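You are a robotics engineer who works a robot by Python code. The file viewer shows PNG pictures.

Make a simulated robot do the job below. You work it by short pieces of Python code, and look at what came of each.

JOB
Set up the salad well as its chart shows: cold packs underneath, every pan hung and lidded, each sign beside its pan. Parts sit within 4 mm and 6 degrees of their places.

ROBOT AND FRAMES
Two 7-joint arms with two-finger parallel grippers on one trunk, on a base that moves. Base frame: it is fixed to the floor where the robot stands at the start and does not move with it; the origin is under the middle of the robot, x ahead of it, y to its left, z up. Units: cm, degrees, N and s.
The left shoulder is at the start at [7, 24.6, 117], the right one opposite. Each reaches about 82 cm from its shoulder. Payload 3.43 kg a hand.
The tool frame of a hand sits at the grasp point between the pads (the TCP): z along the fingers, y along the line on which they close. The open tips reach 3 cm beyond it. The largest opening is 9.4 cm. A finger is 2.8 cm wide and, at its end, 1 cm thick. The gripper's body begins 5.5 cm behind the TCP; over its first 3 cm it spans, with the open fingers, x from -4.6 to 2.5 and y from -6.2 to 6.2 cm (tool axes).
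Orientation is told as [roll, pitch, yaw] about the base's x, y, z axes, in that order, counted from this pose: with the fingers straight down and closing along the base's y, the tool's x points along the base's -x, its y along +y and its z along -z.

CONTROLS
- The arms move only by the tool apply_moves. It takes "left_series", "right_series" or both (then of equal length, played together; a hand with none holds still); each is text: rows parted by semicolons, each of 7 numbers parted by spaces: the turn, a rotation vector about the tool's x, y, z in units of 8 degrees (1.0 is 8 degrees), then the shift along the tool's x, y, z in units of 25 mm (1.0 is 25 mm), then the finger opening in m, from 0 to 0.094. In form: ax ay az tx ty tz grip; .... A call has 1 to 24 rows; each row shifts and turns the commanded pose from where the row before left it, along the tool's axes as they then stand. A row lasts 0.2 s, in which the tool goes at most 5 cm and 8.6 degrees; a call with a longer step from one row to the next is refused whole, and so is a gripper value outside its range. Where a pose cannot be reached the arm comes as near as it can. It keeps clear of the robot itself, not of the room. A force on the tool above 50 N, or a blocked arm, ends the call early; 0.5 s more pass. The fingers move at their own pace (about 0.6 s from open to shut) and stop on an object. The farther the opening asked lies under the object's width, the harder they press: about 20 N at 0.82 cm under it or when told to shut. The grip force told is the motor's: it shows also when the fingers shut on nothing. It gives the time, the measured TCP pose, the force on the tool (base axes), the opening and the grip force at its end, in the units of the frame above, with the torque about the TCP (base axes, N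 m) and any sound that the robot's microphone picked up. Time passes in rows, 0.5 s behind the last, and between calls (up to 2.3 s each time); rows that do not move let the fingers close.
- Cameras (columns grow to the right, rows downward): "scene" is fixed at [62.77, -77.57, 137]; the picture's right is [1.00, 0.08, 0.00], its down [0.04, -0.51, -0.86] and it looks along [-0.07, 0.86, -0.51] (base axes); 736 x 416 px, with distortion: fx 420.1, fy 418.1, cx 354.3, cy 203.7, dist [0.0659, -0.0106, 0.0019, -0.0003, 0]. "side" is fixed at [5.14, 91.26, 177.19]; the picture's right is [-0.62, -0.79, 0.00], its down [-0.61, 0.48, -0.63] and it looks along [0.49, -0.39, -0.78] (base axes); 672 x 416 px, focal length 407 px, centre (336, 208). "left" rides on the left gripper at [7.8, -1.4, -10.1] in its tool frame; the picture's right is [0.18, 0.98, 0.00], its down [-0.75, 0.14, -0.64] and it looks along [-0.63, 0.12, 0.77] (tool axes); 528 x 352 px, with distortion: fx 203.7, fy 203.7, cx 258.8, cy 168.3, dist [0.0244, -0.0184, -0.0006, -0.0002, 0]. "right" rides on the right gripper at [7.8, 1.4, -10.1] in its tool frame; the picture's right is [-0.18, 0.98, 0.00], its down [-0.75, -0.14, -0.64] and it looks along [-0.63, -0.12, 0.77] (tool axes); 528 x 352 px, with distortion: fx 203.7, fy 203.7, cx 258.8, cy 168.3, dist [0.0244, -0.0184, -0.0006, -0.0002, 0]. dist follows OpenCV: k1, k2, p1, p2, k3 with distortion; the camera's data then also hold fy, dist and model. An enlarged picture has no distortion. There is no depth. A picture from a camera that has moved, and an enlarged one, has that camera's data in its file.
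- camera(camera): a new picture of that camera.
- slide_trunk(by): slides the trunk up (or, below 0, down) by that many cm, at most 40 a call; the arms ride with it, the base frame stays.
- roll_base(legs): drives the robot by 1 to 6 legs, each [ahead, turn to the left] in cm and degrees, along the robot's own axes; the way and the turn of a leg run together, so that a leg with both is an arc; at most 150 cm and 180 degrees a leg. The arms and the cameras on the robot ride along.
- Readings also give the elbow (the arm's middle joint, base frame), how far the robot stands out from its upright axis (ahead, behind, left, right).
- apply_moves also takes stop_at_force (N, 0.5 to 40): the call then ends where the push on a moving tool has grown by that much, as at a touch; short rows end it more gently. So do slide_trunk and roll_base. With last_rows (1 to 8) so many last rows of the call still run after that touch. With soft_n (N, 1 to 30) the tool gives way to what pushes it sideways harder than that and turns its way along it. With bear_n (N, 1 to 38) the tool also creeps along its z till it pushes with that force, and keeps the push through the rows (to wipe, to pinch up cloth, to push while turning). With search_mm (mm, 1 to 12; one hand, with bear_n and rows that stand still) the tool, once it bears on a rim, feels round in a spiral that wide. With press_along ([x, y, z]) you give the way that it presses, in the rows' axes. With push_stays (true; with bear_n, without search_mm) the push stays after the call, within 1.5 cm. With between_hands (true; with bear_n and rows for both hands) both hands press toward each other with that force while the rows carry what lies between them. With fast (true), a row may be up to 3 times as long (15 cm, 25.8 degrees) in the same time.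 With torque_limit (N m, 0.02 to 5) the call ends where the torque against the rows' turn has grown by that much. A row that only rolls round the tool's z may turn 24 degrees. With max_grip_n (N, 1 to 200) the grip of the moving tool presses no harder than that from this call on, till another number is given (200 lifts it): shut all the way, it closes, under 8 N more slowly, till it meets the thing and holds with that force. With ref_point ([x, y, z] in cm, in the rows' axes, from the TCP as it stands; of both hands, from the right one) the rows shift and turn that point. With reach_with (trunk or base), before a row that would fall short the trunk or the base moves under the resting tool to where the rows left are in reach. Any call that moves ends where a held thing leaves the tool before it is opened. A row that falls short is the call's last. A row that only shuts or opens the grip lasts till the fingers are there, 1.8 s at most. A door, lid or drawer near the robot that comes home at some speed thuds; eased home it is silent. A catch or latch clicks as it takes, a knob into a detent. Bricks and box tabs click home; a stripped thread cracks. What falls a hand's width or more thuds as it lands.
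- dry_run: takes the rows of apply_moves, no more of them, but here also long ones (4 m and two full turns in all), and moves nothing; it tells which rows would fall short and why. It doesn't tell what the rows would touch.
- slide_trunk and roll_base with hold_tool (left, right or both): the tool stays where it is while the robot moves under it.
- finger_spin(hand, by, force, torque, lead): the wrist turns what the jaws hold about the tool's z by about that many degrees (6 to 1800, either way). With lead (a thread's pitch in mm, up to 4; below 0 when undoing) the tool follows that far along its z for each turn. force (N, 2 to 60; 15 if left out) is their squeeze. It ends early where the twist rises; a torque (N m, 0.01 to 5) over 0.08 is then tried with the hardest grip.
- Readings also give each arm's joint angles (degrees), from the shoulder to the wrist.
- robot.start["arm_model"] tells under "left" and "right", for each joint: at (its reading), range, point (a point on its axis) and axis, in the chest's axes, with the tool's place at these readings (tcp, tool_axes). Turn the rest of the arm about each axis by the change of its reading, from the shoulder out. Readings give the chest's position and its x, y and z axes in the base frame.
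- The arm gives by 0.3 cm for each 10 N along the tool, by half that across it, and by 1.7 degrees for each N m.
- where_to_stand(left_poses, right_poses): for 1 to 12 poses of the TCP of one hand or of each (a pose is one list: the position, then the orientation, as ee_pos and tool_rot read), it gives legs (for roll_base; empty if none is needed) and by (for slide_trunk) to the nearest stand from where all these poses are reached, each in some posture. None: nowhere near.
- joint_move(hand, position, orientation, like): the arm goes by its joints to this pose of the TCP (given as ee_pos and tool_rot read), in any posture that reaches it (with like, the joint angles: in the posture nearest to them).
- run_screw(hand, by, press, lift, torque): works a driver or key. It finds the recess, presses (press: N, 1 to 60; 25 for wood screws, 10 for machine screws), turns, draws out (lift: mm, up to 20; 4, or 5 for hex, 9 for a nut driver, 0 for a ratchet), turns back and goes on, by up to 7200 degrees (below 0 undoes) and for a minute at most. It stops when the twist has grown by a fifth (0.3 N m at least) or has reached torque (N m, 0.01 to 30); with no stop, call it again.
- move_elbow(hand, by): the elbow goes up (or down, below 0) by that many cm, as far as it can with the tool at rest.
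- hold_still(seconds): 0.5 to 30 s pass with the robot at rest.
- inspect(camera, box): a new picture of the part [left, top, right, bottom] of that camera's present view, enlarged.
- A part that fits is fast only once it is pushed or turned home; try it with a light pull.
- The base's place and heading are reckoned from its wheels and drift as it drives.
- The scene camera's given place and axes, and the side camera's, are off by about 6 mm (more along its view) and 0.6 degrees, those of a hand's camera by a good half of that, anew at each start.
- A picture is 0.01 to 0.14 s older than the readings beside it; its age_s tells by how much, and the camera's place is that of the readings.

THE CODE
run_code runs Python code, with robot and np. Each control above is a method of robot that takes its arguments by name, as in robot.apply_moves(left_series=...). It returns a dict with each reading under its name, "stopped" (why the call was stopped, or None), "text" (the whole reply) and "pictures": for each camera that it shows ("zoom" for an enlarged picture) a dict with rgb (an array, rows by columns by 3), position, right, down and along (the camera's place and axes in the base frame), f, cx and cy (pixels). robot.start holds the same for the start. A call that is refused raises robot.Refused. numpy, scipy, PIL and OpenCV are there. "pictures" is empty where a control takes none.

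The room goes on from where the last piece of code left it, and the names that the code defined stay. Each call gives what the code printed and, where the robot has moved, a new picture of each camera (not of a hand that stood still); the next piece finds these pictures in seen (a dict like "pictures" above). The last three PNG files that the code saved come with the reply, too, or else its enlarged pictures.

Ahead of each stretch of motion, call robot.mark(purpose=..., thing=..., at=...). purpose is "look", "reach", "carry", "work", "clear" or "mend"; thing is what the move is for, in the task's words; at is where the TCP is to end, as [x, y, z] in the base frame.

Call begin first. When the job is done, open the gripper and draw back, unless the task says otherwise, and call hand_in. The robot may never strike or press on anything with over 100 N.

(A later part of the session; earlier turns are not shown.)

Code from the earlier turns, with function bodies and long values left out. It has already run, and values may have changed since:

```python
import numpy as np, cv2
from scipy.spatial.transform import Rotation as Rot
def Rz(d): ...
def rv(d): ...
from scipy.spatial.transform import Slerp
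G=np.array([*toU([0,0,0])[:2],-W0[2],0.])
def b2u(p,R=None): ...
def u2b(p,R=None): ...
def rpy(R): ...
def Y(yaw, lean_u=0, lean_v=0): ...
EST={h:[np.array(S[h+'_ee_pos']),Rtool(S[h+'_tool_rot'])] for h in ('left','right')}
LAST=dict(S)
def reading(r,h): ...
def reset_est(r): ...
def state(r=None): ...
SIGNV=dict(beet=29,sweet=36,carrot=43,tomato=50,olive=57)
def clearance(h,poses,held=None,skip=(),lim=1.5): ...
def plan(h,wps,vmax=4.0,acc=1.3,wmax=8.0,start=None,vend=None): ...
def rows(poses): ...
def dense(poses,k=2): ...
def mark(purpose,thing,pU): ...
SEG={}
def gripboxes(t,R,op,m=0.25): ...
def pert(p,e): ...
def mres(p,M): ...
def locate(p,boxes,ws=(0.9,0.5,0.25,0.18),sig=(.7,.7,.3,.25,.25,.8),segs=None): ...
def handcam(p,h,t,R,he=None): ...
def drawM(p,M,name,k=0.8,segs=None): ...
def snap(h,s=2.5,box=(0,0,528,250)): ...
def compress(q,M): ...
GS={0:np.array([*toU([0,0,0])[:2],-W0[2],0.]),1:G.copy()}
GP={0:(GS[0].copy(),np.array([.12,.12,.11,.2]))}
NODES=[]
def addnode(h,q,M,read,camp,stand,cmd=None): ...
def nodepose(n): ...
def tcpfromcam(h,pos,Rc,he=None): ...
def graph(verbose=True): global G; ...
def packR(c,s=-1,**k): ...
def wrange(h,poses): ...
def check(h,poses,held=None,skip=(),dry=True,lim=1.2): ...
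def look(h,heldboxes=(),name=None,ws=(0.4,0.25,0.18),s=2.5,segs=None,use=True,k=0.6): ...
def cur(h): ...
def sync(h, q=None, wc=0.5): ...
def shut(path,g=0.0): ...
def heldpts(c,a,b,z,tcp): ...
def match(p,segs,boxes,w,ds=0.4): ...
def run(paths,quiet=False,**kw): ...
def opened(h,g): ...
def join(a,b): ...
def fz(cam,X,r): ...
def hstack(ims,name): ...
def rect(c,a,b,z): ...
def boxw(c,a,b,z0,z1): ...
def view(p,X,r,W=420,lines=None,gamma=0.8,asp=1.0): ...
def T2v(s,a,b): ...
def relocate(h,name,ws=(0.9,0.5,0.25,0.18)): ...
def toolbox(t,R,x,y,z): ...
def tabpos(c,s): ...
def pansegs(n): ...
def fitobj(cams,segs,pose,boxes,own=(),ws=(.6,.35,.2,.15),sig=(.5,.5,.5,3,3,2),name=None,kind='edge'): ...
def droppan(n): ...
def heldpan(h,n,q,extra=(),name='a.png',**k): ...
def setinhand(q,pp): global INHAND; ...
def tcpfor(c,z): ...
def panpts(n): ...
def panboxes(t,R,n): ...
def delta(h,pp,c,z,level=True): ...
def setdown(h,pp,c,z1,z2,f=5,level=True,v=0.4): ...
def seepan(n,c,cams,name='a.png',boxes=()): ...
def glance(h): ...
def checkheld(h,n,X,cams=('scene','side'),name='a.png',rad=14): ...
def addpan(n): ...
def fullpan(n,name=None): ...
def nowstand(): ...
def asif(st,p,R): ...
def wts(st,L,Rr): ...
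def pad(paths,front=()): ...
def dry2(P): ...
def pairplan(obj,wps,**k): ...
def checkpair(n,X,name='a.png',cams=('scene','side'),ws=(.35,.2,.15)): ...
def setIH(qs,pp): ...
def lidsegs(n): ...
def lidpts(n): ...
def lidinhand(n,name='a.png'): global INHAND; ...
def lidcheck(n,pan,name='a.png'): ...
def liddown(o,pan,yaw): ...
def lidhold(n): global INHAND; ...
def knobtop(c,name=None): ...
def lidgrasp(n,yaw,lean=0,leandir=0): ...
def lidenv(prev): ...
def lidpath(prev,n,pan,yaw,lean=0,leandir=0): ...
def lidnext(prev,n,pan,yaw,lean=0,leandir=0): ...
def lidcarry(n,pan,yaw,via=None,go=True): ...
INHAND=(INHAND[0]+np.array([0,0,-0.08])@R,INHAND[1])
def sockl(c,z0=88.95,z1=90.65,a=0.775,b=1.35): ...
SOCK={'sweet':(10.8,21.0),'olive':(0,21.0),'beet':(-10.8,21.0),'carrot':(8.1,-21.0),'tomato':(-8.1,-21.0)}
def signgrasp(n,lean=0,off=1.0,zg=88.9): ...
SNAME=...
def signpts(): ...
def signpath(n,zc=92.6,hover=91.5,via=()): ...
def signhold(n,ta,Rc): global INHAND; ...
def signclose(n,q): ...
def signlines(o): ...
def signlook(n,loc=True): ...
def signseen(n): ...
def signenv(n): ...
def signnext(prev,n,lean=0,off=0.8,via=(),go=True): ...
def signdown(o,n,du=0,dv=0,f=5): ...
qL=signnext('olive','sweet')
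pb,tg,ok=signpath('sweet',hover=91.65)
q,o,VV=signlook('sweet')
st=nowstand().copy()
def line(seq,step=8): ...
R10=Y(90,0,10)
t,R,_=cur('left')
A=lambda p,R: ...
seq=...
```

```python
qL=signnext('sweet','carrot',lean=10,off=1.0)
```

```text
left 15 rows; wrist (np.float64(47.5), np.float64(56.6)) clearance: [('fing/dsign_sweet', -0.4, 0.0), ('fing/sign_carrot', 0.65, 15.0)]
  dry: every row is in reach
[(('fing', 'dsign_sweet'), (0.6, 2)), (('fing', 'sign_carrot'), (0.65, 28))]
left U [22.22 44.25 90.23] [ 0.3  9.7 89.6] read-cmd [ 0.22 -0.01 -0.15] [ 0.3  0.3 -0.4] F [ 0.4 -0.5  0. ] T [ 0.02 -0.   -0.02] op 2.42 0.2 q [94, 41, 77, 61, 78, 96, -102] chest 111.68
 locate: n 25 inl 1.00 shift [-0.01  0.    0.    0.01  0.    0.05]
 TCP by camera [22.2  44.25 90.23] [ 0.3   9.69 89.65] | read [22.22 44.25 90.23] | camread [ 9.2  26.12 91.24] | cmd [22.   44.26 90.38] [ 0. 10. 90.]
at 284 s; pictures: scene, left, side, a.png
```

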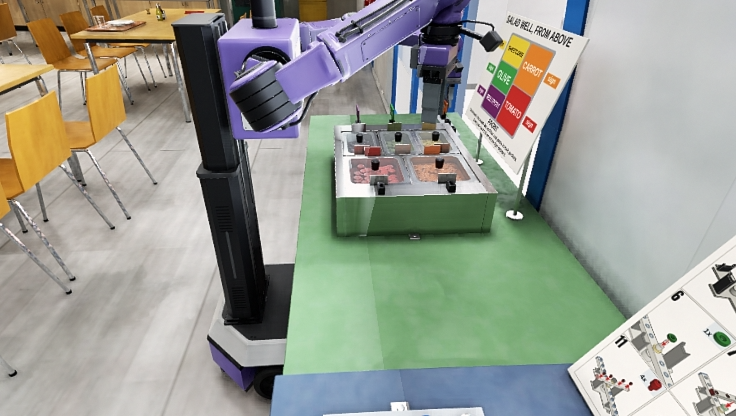

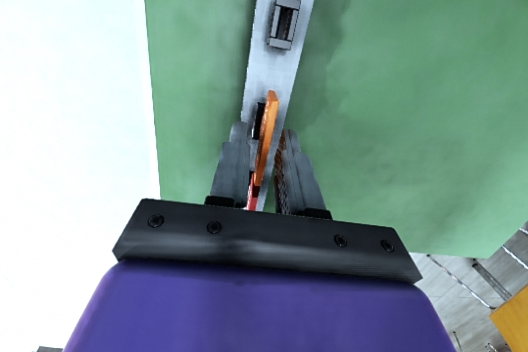

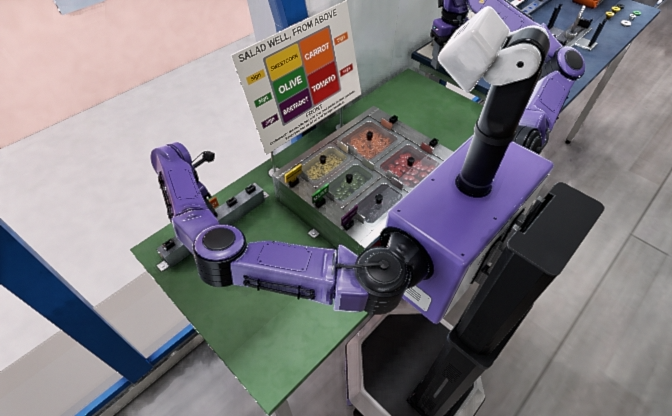

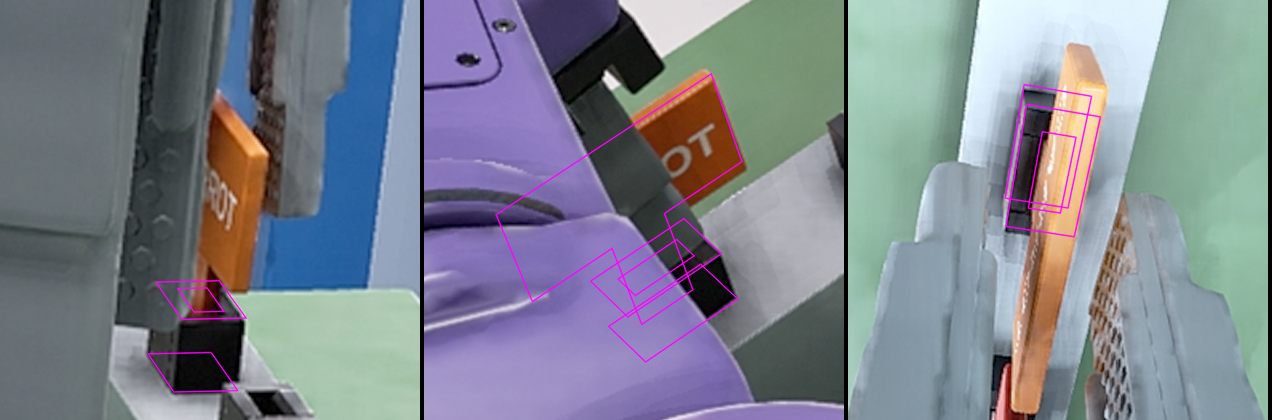

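```python
signclose('carrot',qL)
t,R,_=cur('left')
pb=plan('left',[([t[0],t[1],100.5],R,None,6),([10,28,104.2],R,None)],vmax=4.3,acc=1.0,vend=1.0)
ok=check('left',pb,signpts())
# sweep of the turn
b=nowstand(); e=pb[-1]; sw=[(Rz(a)@(e[0]-[b[0],b[1],0])+[b[0],b[1],0],Rz(a)@e[1],.4) for a in np.linspace(0,-27,28)]
cl=clearance('left',sw,signpts(),lim=3); print(cl,sw[-1][0]); assert ok and all(d>1.2 for _,(d,i) in cl)
mark('carry',SNAME['carrot'],np.array([8.1,-19.8,95.8])); r=run({'left':pb})
r=robot.roll_base(legs=[[0,-26.7]]); reset_est(r); print(r['stopped']); state()
STAND=4; GS[4]=G.copy(); GP[4]=(G.copy(),np.array([1.5,1.5,1.5,.3]))
q1=relocate('left','a.png'); print(q1['tcpU'][0],rpy(q1['tcpU'][1]))
```

```text
left U [22.   44.14 90.34] [ 0.2  9.7 89.6] read-cmd [ 0.2  -0.12 -0.04] [ 0.3  0.2 -0.4] F [ 0.1 -0.3  0.7] T [ 0.04 -0.05  0.02] op 0.84 19.8 q [94, 41, 77, 62, 78, 96, -102] chest 111.68
 in hand [0.1  0.   6.85]
left 11 rows; wrist (np.float64(45.9), np.float64(56.7)) clearance: [('held/rsock_carrot', -0.65, 1.0), ('held/rack', -0.0, 0.0), ('held/sign_tomato', 1.0, 0.0)]
  dry: every row is in reach
[(('held', 'dsign_sweet'), (2.11, 3))] [ 10.95   3.58 104.2 ]
left U [  9.93  27.96 104.24] [ 0.1 10.1 89.7] read-cmd [-0.07 -0.04  0.04] [-0.4 -0.2  0.1] F [ 0.4  0.  -0.4] T [-0.02  0.02  0.01] op 0.84 20.4 q [110, 43, 83, 98, 78, 105, -70] chest 111.68
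None
  left U [ 11.1    4.58 104.27] [ 0.1 10.1 63.8] F [-0.59 -0.63  0.  ] T [-0.03  0.02  0.01] op 0.84 20.6 q [110.2, 43.2, 82.8, 97.6, 78.4, 105.0, -69.8]
  right U [-23.4  -43.13 113.09] [ -0.1   0.  129.1] F [-0.1  -0.79 -0.5 ] T [0.04 0.05 0.02] op 4.01 0.1 q [160.4, 81.6, 48.1, 103.9, 41.2, 153.3, -16.8]
  base U [-40.71  13.89] -25.3 chest z 111.68
 locate: n 284 inl 0.53 shift [ 0.08  0.45 -0.33 -0.51  0.21  0.53]
[ 11.08   4.94 103.88] [ 0.07 10.65 64.33]
at 290 s; pictures: scene, right, left, side, a.png
```

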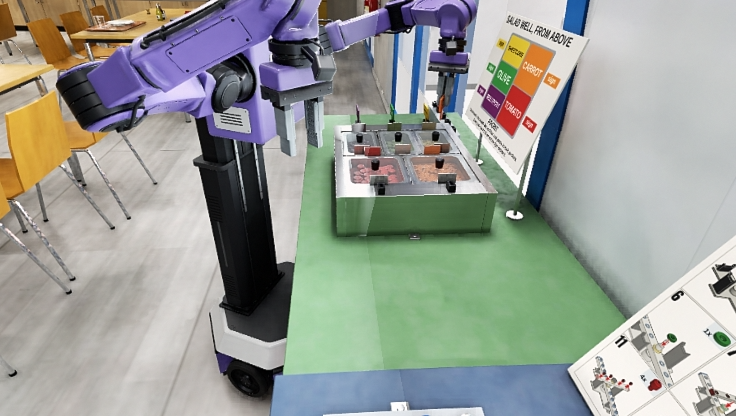

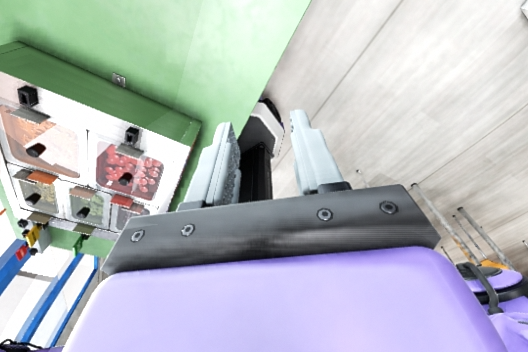

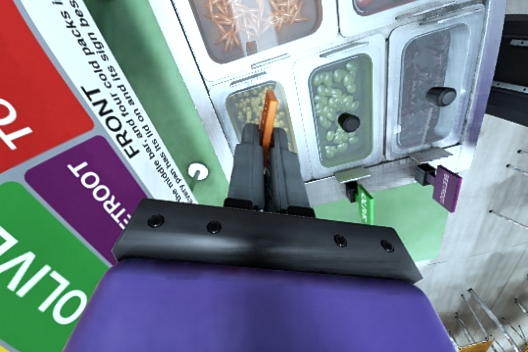

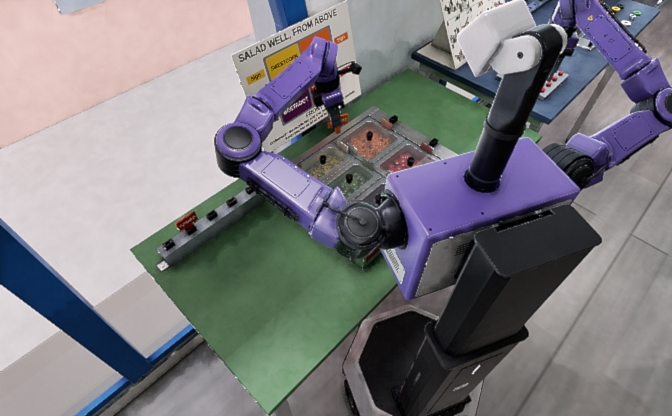

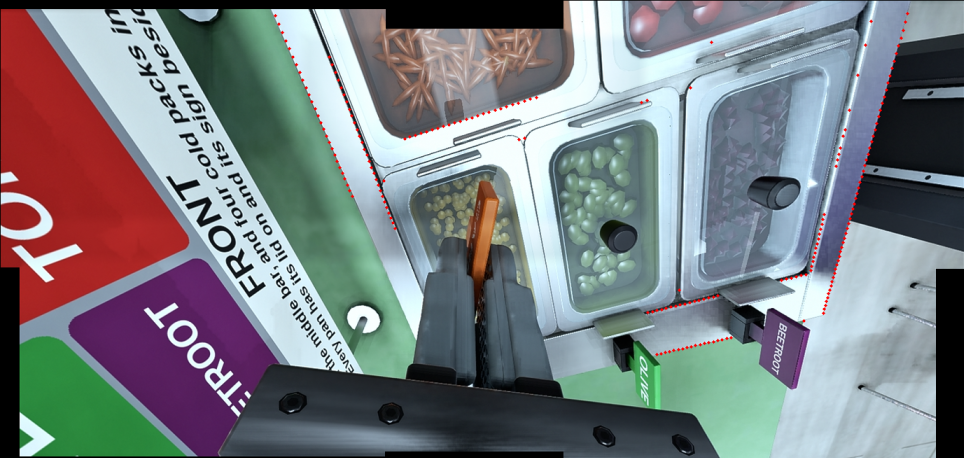

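```python
NODES.pop()
for k in ('ledge','bar','pockFL','pockFR','pockBL','pockBR'): SEG.pop(k,None)
for k in SEG: print(k,[(np.round(a,2).tolist(),np.round(b,2).tolist()) for a,b in SEG[k][1]])
q1=relocate('left','a.png',ws=(0.8,0.45,0.25,0.18)); print(q1['tcpU'][0],rpy(q1['tcpU'][1]))
q2=relocate('right','b.png',ws=(0.8,0.45,0.25,0.18)); print(q2['tcpU'][0],rpy(q2['tcpU'][1]))
graph(); state()
t,R=b2u(*reading(LAST,'left')); o=(t+R@INHAND[0],R@INHAND[1]); X=o[0]+[0,0,3]
hstack([view(fz(c,X,6),X,5,W=450,gamma=0.6,lines=signlines(o))[0] for c in ('scene','side')],'c.png')
```

```text
wellout [([18.49, -22.55, 88.95], [18.49, 22.55, 88.95]), ([18.09, 22.95, 88.95], [-18.09, 22.95, 88.95]), ([-18.49, 22.55, 88.95], [-18.49, -22.55, 88.95]), ([-18.09, -22.95, 88.95], [18.09, -22.95, 88.95])]
rack [([20.02, 26.3, 83.5], [20.02, 59.7, 83.5]), ([20.3, 26.03, 83.5], [23.7, 26.03, 83.5])]
deck [([16.36, -17.56, 88.96], [16.36, 17.56, 88.96]), ([16.06, 17.86, 88.96], [-16.06, 17.86, 88.96]), ([-16.36, 17.56, 88.96], [-16.36, -17.56, 88.96]), ([-16.06, -17.86, 88.96], [16.06, -17.86, 88.96])]
 locate: n 243 inl 0.79 shift [-0.27 -0.22  0.01 -0.17 -0.32 -0.28]
[ 10.92   4.32 104.27] [-0.27 10.11 63.46]
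 locate: n 303 inl 0.79 shift [ 0.14 -0.01 -0.5   0.1   0.16 -0.25]
[-23.26 -43.1  112.61] [ -0.04  -0.18 128.86]
 graph cost 51.5 nodes 22 G [-70.63 -18.84  -7.88   0.02] HE [ 0.46 -0.37 -0.15 -0.   -0.17 -0.09] [-0.09 -0.21 -0.03  0.31 -0.18  0.36] sd [0.03 0.02 0.09] [0.03 0.02 0.09] last noise [ 0.02  0.07 -0.08 -0.11  0.05 -0.05]
  left U [ 11.03   4.36 104.27] [ 0.1 10.1 63.4] F [-0.59 -0.62  0.  ] T [-0.03  0.02  0.01] op 0.84 20.6 q [110.2, 43.2, 82.8, 97.6, 78.4, 105.0, -69.8]
  right U [-23.79 -43.12 113.09] [ -0.1   0.  128.7] F [-0.11 -0.79 -0.5 ] T [0.04 0.05 0.02] op 4.01 0.1 q [160.4, 81.6, 48.1, 103.9, 41.2, 153.3, -16.8]
  base U [-40.71  14.02] -25.7 chest z 111.68
at 290 s; pictures: a.png, b.png, c.png
```

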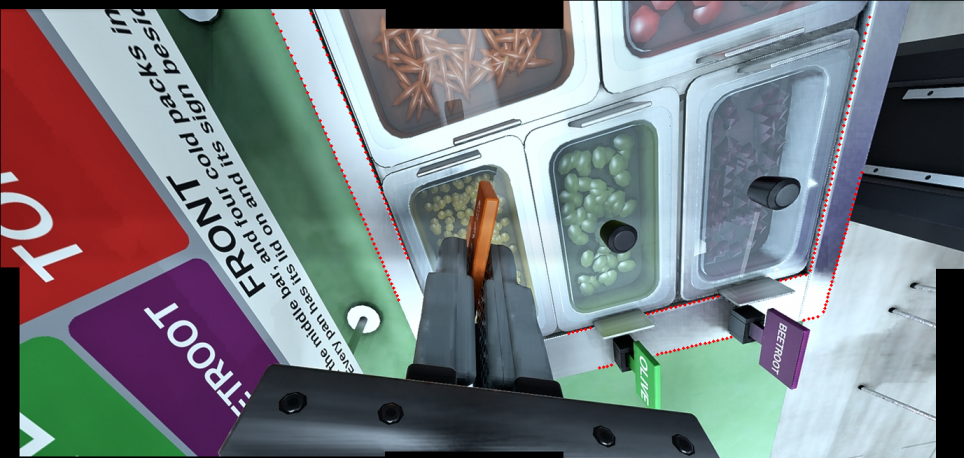

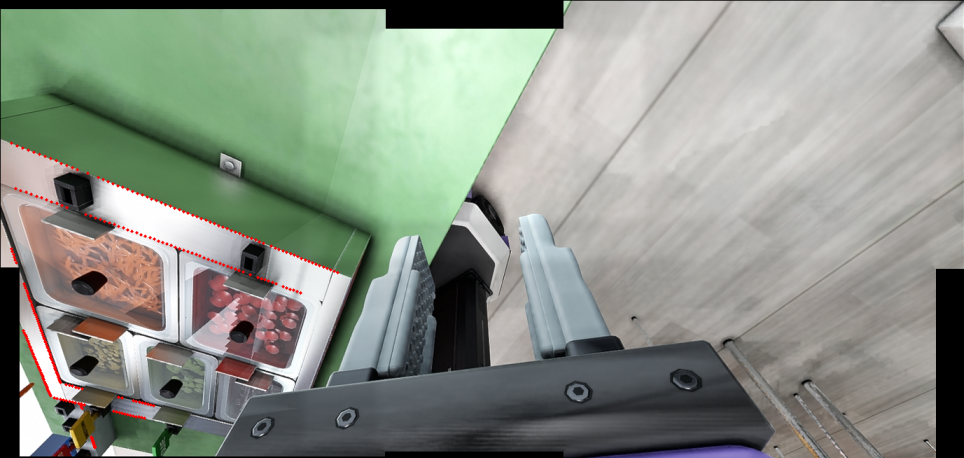

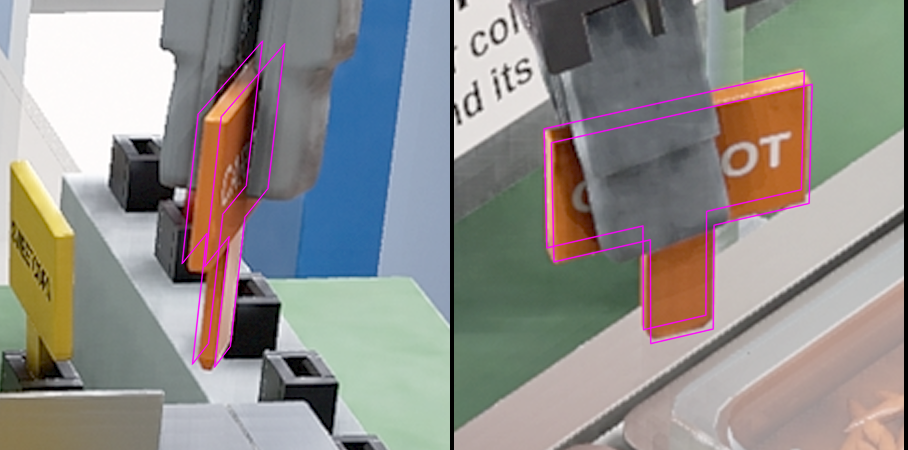

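```python
reset_est(LAST)
t,R,_=cur('left'); tg,Rg=tcpfor((*SOCK['carrot'],0),91.75)
pb=plan('left',[(tg+[0,0,3.2],Rg,None,2.8),(tg,None,None)],vmax=4.0,acc=1.2,vend=0.6)
ok=check('left',pb,signpts(),lim=2); cl=clearance('left',dense(pb),signpts(),lim=1)
assert ok and all(d>0.5 for _,(d,i) in cl)
r=run({'left':pb})
q,o,VV=signlook('carrot')
```

```text
left 12 rows; wrist (np.float64(45.7), np.float64(59.1)) clearance: [('held/sock_carrot', 0.95, 12.0)]
  dry: every row is in reach
left U [  8.03 -19.88  98.43] [ 0.2  9.7 89.9] read-cmd [-0.07 -0.13 -0.05] [-0.   0.2 -0.1] F [-0.2 -0.4 -0.3] T [-0.03  0.   -0.02] op 0.84 20.1 q [100, -5, 83, 50, 75, 97, -39] chest 111.68
 locate: n 248 inl 0.99 shift [ 0.03  0.04 -0.11 -0.01 -0.13  0.17]
 TCP by camera [  8.07 -19.84  98.31] [ 0.07  9.71 90.07] | read [  8.03 -19.88  98.43] | camread [-23.88 -43.37 113.  ] | cmd [  8.1  -19.75  98.48] [ 0.    9.69 90.  ]
 post tip by hand pose [  8.06 -21.1   91.58] [-0.02  0.07  0.05] socket (8.1, -21.0)
at 292 s; pictures: scene, left, side, a.png
```

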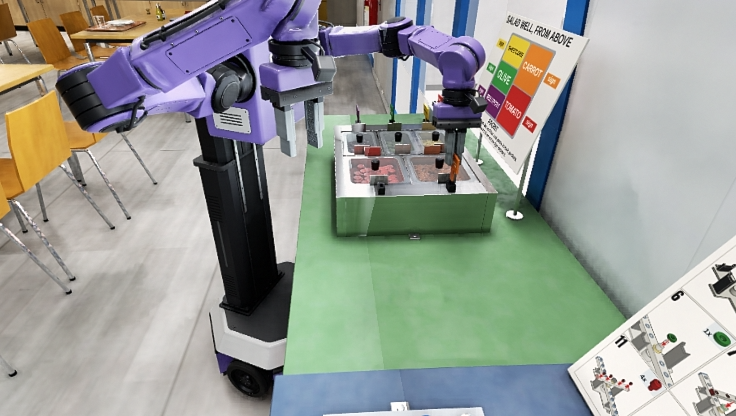

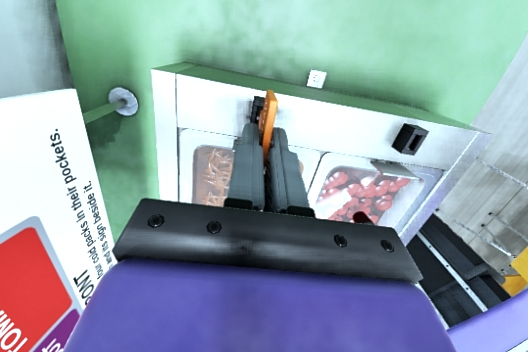

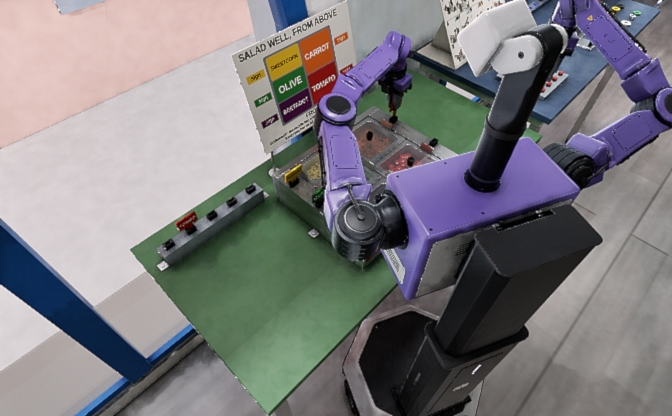

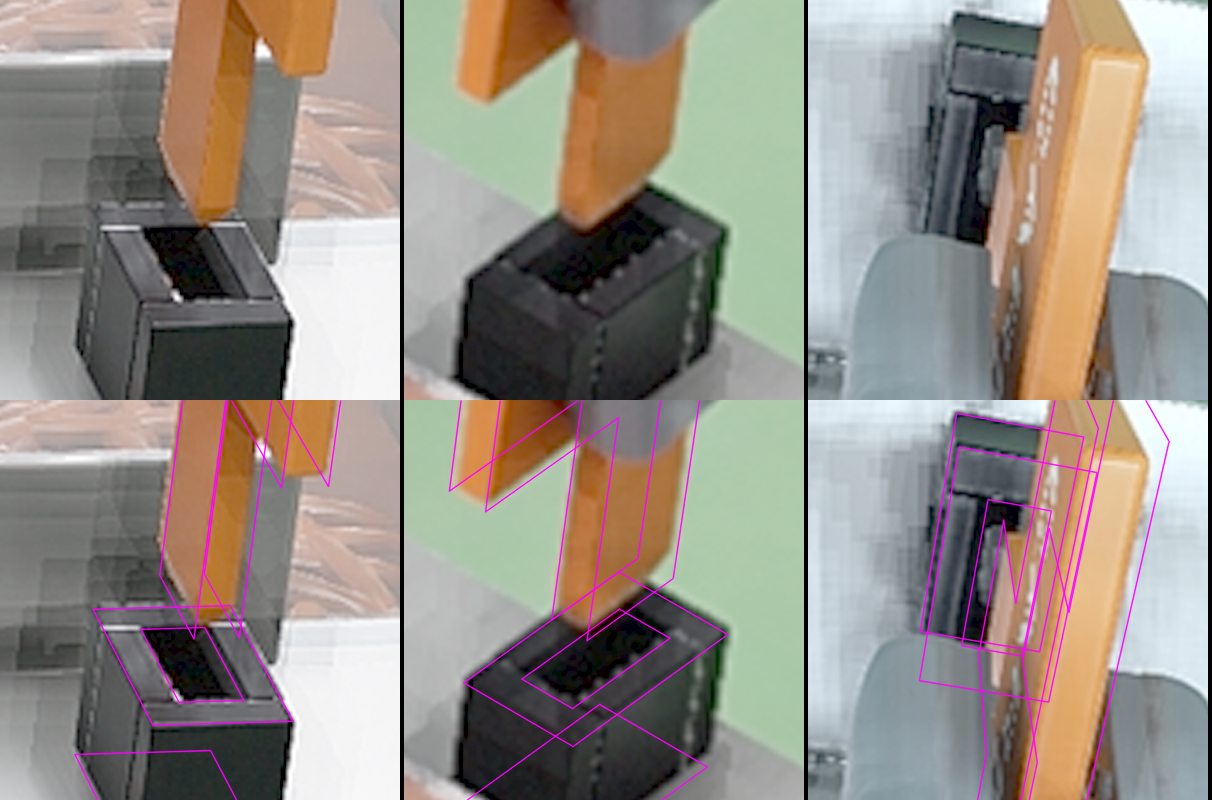

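```python
z=signdown(o,'carrot',du=0.02,dv=0.0); signseen('carrot')
```

```text
left U [  8.02 -19.69  95.86] [ 0.1  9.7 89.9] read-cmd [-0.13 -0.04  0.01] [-0.   0.2 -0. ] F [-0.1 -0.1  0.4] T [-0.02 -0.01  0.  ] op 0.84 20.0 q [98, -4, 82, 52, 74, 94, -38] chest 111.67
  | stopped in row 9 (left hand): the force on the tool changed by as much as was asked; the commanded pose now lies on the row's line, as far along as the tool got
 tip z by command 88.95, by reading 89.13
at 295 s; pictures: scene, left, side, a.png
```

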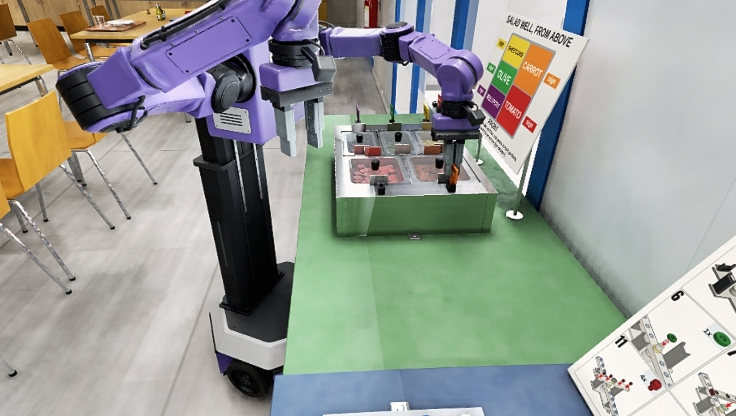

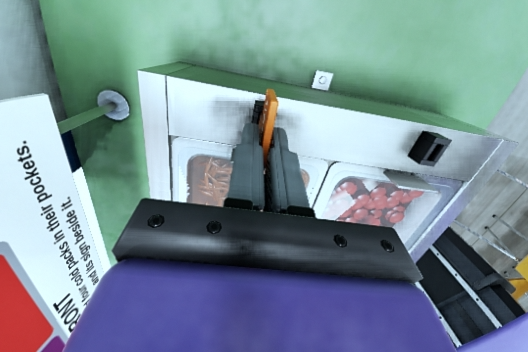

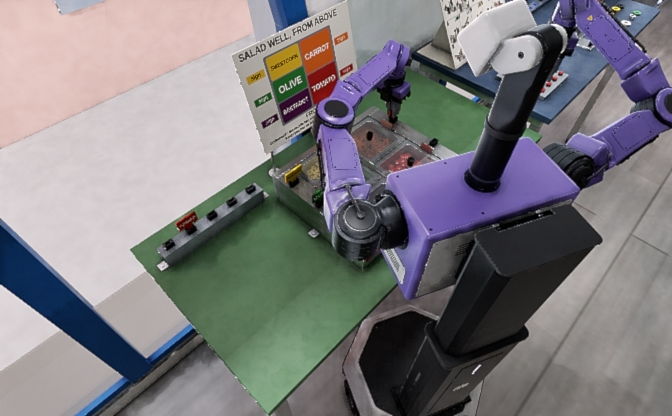

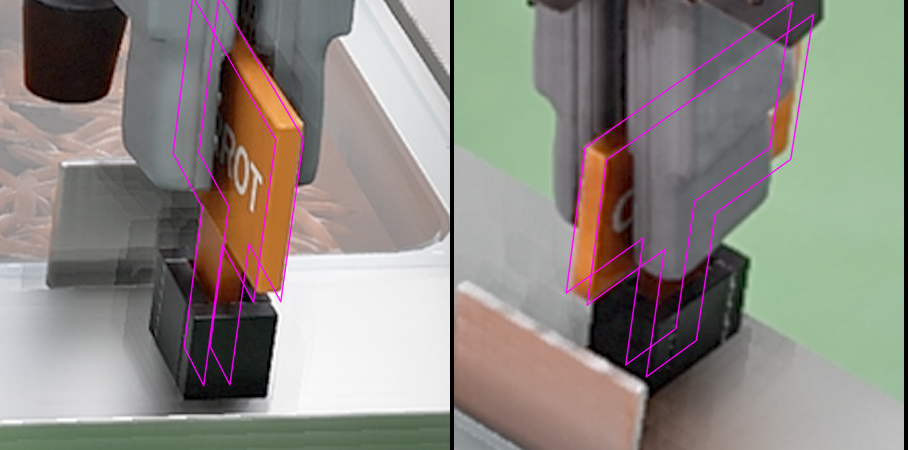

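```python
EST['left']=list(reading(LAST,'left')); signenv('carrot')
o_=opened('left',2.4); t,R,_=o_[0]; g,Rg=signgrasp('tomato',10,1.0)
pl=join(o_,plan('left',[(t+[0,0,5.5],None,None,2.6),(g+[0,0,8.0],Rg,None,4.8),(g,None,None)],start=o_[-1],vmax=4.9,acc=1.9,vend=0.8))
ok=check('left',pl,lim=2.5); cl=clearance('left',dense(pl)[2:],lim=0.8); print(cl)
assert ok and len(pl)<=25 and all(d>0.3 for _,(d,i) in cl)
mark('reach',SNAME['tomato'],g); r=run({'left':pl}); assert not r['stopped']
qL=look('left',use=False); n='tomato'; X=[22,SIGNV[n],87.5]; L=sockl((22,SIGNV[n]),83.5,85.3)+signlines((np.array([22,SIGNV[n],83.5]),np.eye(3)))[1:]
hstack([view(fz('scene',X,6),X,5,W=420,gamma=0.7,lines=L[:3])[0],view(fz('side',X,6),X,5,W=420,gamma=0.7,lines=L)[0],view(qL,X,4,W=420,gamma=0.6,lines=L[:3])[0]],'a.png')
```

```text
left 22 rows; wrist (np.float64(41.1), np.float64(58.9)) clearance: [('fing/dsign_carrot', -0.42, 0.0), ('fing/sign_tomato', 0.65, 22.0), ('fing/tab-1_carrot', 1.82, 0.0), ('fing/sock_carrot', 1.99, 0.5), ('fing/rsock_tomato', 2.02, 22.0), ('fing/dsign_sweet', 2.3, 10.5)]
  dry: every row is in reach
[(('fing', 'dsign_carrot'), (0.61, 2)), (('fing', 'sign_tomato'), (0.65, 42))]
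left U [22.03 51.22 90.34] [-0.2  9.7 89.7] read-cmd [ 0.03 -0.04 -0.04] [ 0.3 -0.2 -0.2] F [0.6 0.  0.9] T [-0.01 -0.04 -0.04] op 2.41 0.1 q [118, 97, 61, 84, 64, 104, -110] chest 111.91
 locate: n 27 inl 0.85 shift [-0.02  0.    0.    0.03  0.    0.17]
 TCP by camera [21.99 51.23 90.35] [-0.2   9.67 89.89] | read [22.03 51.22 90.34] | camread [-23.88 -43.37 113.  ] | cmd [22.   51.26 90.38] [ 0. 10. 90.]
at 300 s; pictures: scene, left, side, a.png
```

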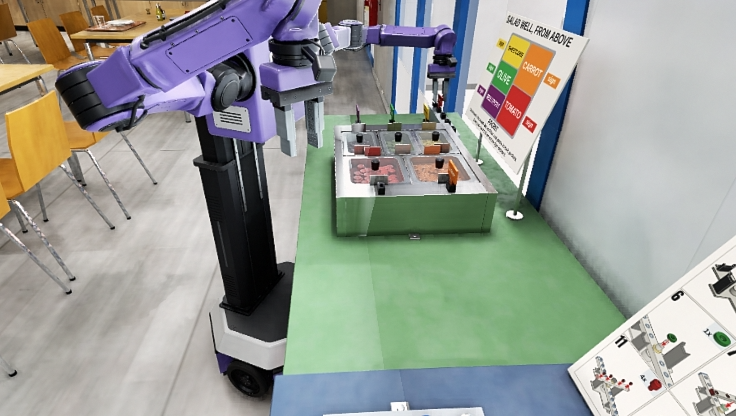

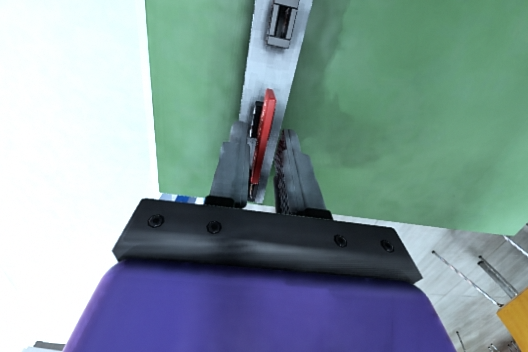

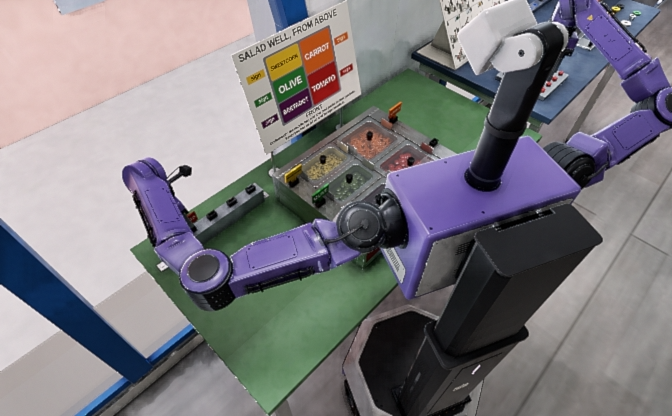

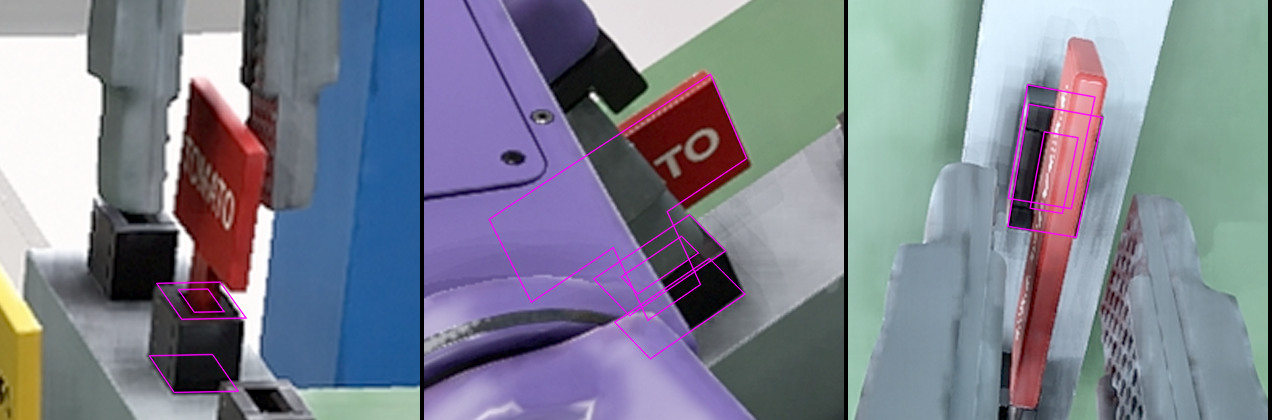

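```python
signclose('tomato',qL)
t,R,_=cur('left'); tg,Rg=tcpfor((*SOCK['tomato'],0),91.75)
pb=plan('left',[([t[0],t[1],99.5],R,None,5.5),([8,21,105],Rg,None,12),(tg+[0,0,3.6],Rg,None,3.0),(tg,None,None)],vmax=4.9,acc=1.5,vend=0.8)
ok=check('left',pb,signpts(),lim=2.5); cl=clearance('left',dense(pb)[6:],signpts(),lim=1); print(cl,len(pb))
D=dense(pb,10); print(' sideways in rack',max(np.linalg.norm(p[0][:2]-t[:2]) for p in D[:len(D)//2] if p[0][2]-t[2]<2.1))
assert ok and len(pb)<=25 and all(d>0.5 for _,(d,i) in cl)
mark('carry',SNAME['tomato'],tg-[0,0,2.7]); r=run({'left':pb})
q,o,VV=signlook('tomato')
```

```text
left U [22.01 51.23 90.32] [-0.1  9.7 89.8] read-cmd [-0.   -0.03 -0.06] [ 0.3 -0.1 -0.2] F [-0.5 -0.2 -0.1] T [ 0.01 -0.01 -0.01] op 0.79 19.8 q [118, 97, 61, 84, 64, 104, -110] chest 111.91
 in hand [0.06 0.   6.95]
left 23 rows; wrist (np.float64(34.6), np.float64(52.4)) clearance: [('held/rsock_tomato', -0.78, 1.0), ('held/rack', -0.0, 0.0), ('held/sock_tomato', 0.95, 23.0), ('held/dsign_sweet', 1.68, 9.0), ('fing/rsock_tomato', 1.94, 0.0)]
  dry: every row is in reach
[(('held', 'sock_tomato'), (0.95, 40))] 24
 sideways in rack 0.0
left U [ -7.89 -19.79  99.03] [-0.2  9.7 89.8] read-cmd [ 0.21 -0.02  0.44] [-0.  -0.2 -0.1] F [ 0.1  0.6 -0.2] T [-0.02  0.    0.  ] op 0.77 20.3 q [105, -5, 84, 78, 76, 92, -10] chest 111.58
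 locate: n 264 inl 0.95 shift [ 0.1   0.   -0.02 -0.05  0.23  0.19]
 TCP by camera [ -7.86 -19.81  99.01] [ 0.03  9.76 90.05] | read [ -7.89 -19.79  99.03] | camread [-23.88 -43.37 113.  ] | cmd [ -8.1  -19.77  98.6 ] [-0.    9.67 90.  ]
 post tip by hand pose [ -7.86 -21.05  92.17] [-0.09  0.03  0.05] socket (-8.1, -21.0)
at 305 s; pictures: scene, left, side, a.png
```

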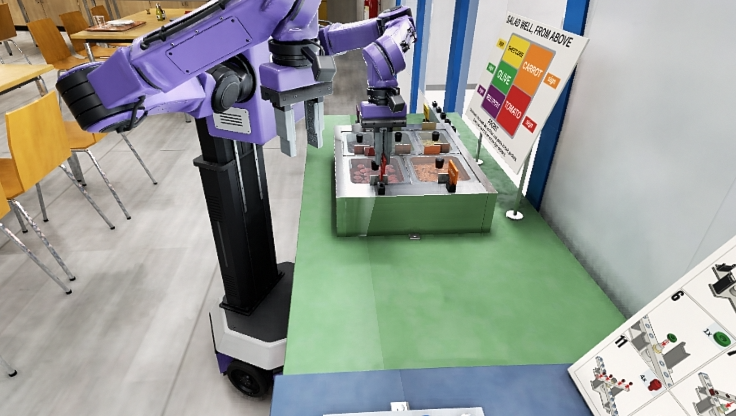

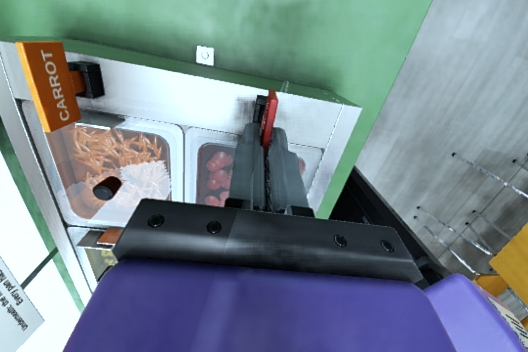

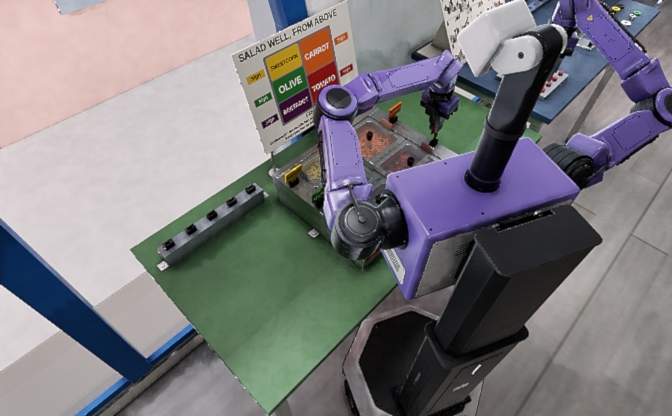

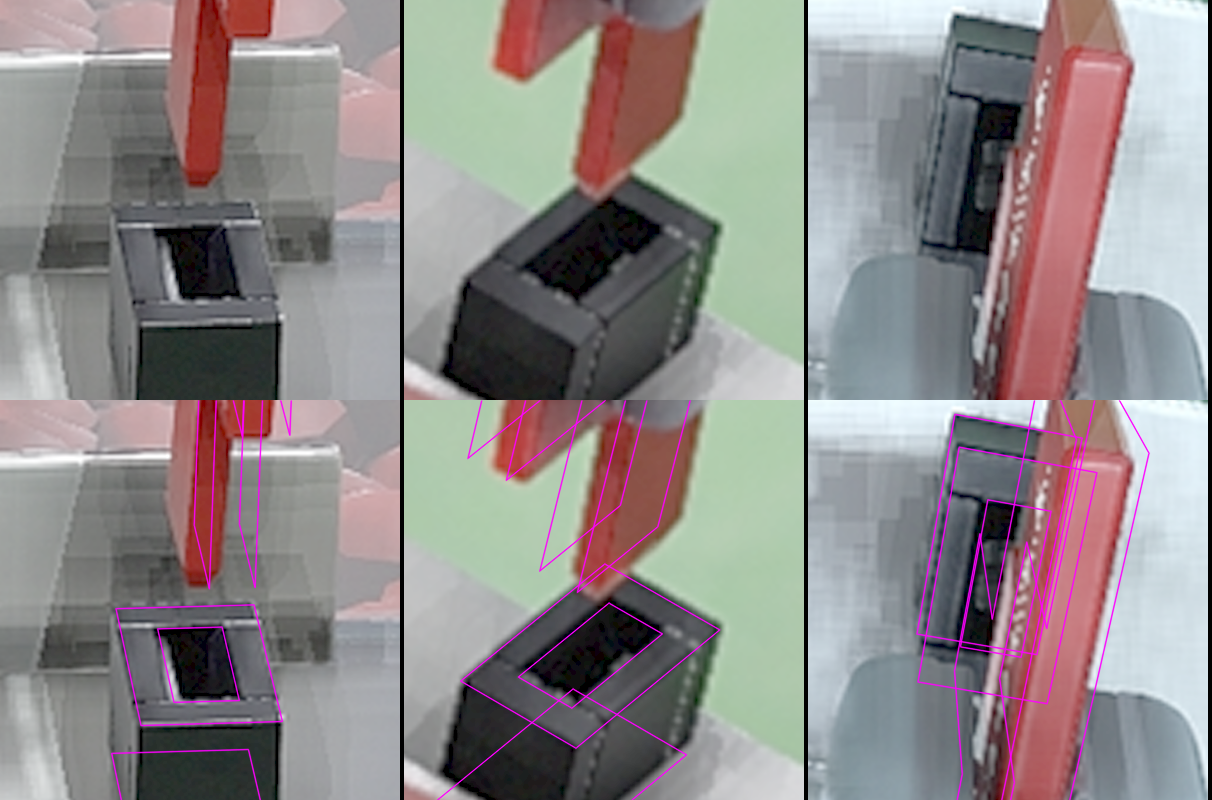

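```python
o=(np.array([-8.17,-21.04,o[0][2]]),rv([0,2.5,0])@o[1])
z=signdown(o,'tomato',du=-0.02,dv=0.0); signseen('tomato')
```

```text
left U [ -8.36 -19.63  98.02] [-2.4  9.6 89.4] read-cmd [-0.11  0.13  0.03] [ 0.  -0.9 -0.2] F [-2.8  1.   0.5] T [-0.01  0.1   0.02] op 0.41 19.8 q [105, -5, 83, 80, 74, 91, -8] chest 111.57
  | stopped in row 5 (left hand): the force on the tool changed by as much as was asked; the commanded pose now lies on the row's line, as far along as the tool got
 tip z by command 91.57, by reading 91.18
at 307 s; pictures: scene, left, side, a.png
```

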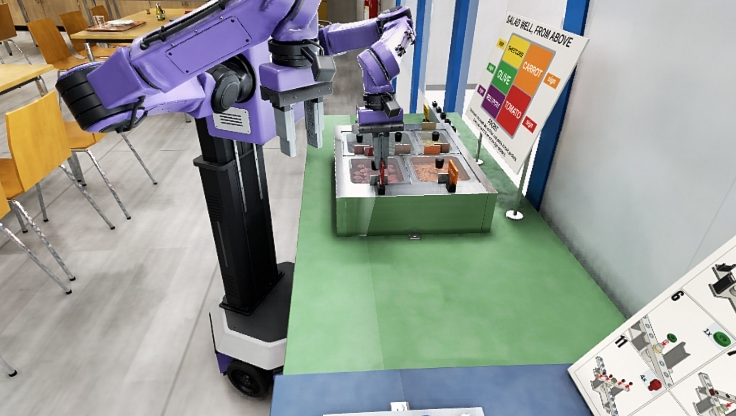

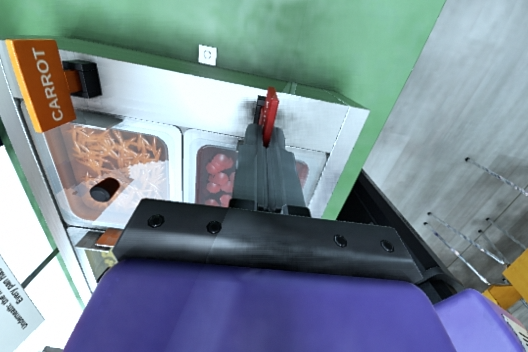

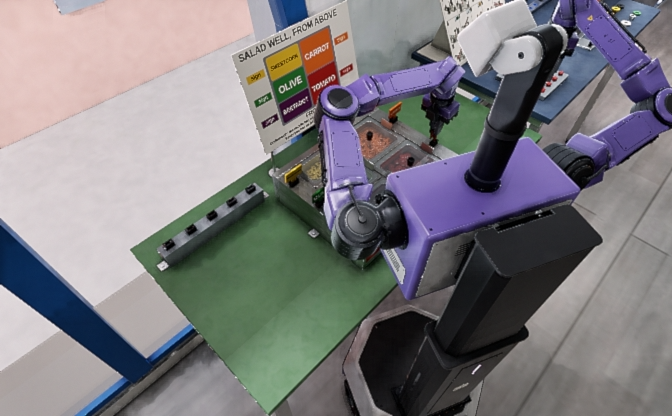

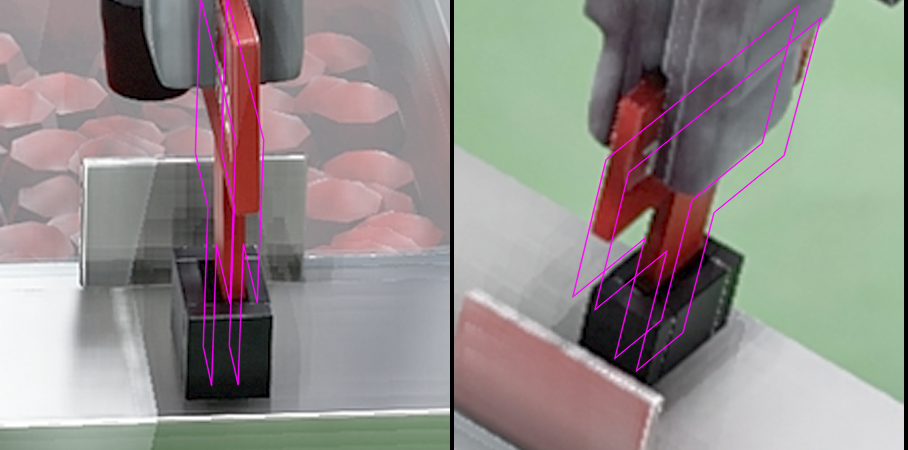

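```python
INHAND_old=INHAND
q,o,VV=signlook('tomato')
X=[-8.1,-21,94]
hstack([view(fz('scene',X,6),X,4.8,W=520,gamma=0.6,lines=signlines(o))[0],view(fz('side',X,6),X,4.8,W=520,gamma=0.6,lines=signlines(o))[0],view(q,X,3.5,W=520,gamma=0.6,lines=signlines(o))[0]],'b.png')
```

```text
locate: n 259 inl 0.93 shift [ 0.24 -0.02 -0.09 -0.09  0.19  0.16]
 TCP by camera [ -8.17 -19.67  97.93] [-2.21  9.69 89.62] | read [ -8.36 -19.63  98.02] | camread [-23.88 -43.37 113.  ] | cmd [ -8.25 -19.75  97.99] [-1.51  9.61 89.72]
 post tip by hand pose [ -7.91 -20.91  91.09] [-0.03 -2.18 -0.01] socket (-8.1, -21.0)
at 307 s; pictures: a.png, b.png
```

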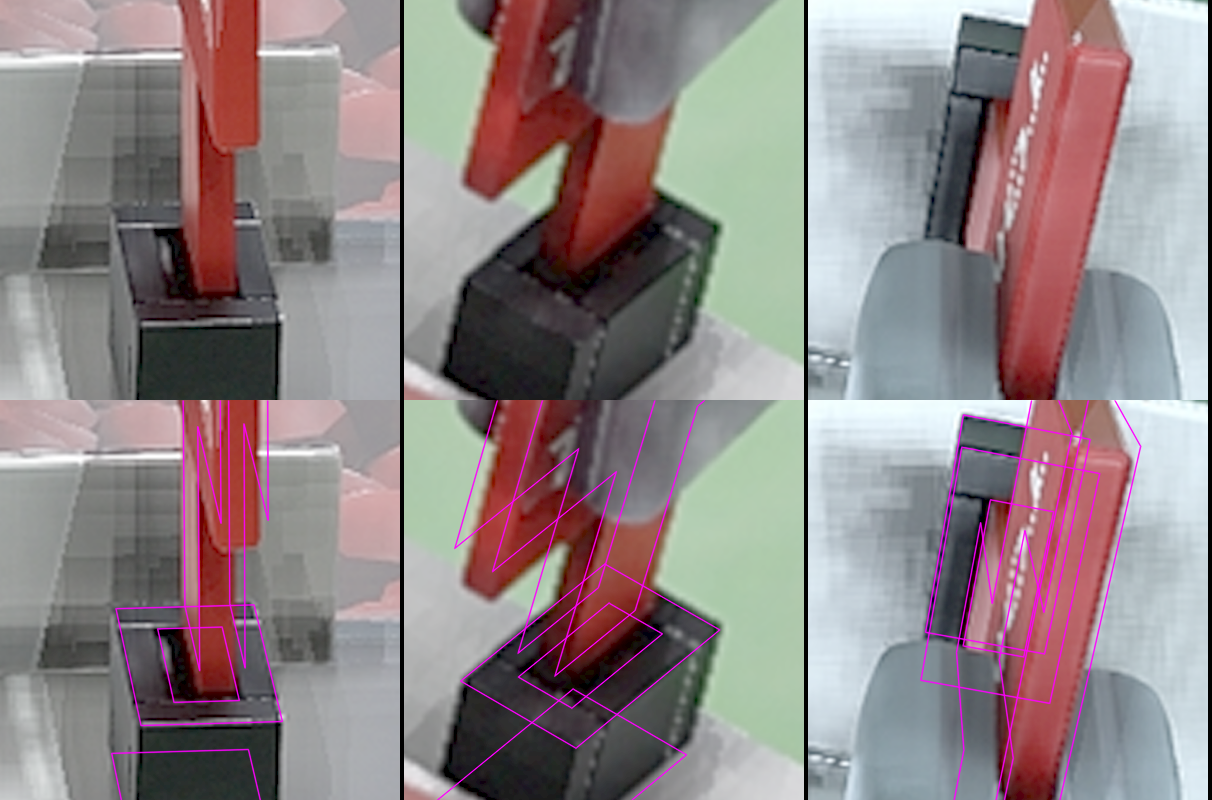

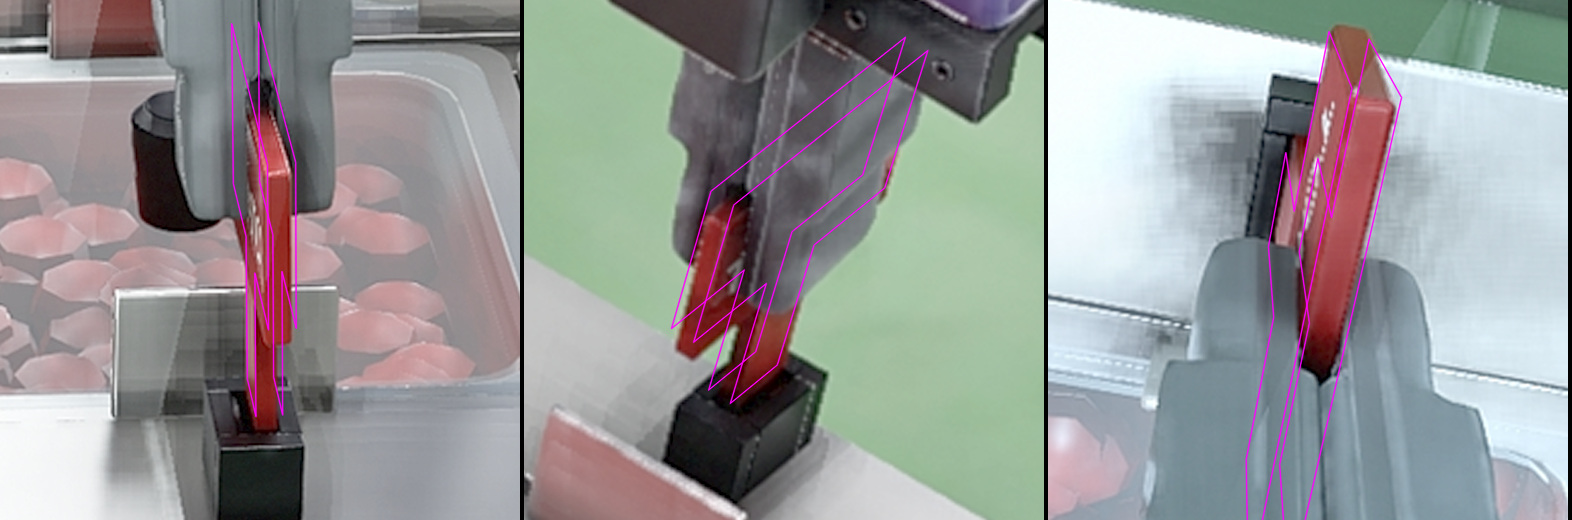

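```python
tc,Rc=q['tcpU']; EST['left']=list(u2b(tc,Rc))
INHAND=(INHAND[0]+np.array([0,0,-0.45])@Rc,INHAND[1])
t,R,_=cur('left'); tip=t+R@INHAND[0]; D=rv([0,2.2,0]); print(tip)
t1=tip+[-0.15,-0.03,-0.2]+D@(t-tip); t2=t1+[0,0,88.55-(tip[2]-0.2)]
r=run({'left':plan('left',[(t1,D@R,None,0.08),(t2,None,None)],vmax=0.4,acc=0.3)},stop_at_force=7)
tr,Rr=b2u(*reading(LAST,'left')); print('tip by reading',tr+Rr@INHAND[0]); signseen('tomato')
```

```text
[ -7.91 -20.91  90.64]
left U [ -7.96 -19.59  96.49] [-0.1  9.7 89.8] read-cmd [0.08 0.11 0.01] [ 0.  -0.1 -0.2] F [-1.2  2.  -0.1] T [0.14 0.09 0.01] op 0.4 19.7 q [103, -4, 83, 79, 74, 90, -8] chest 111.57
  | stopped in row 7 (left hand): the force on the tool changed by as much as was asked; the commanded pose now lies on the row's line, as far along as the tool got
tip by reading [ -7.97 -20.83  89.2 ]
at 309 s; pictures: scene, left, side, a.png
```

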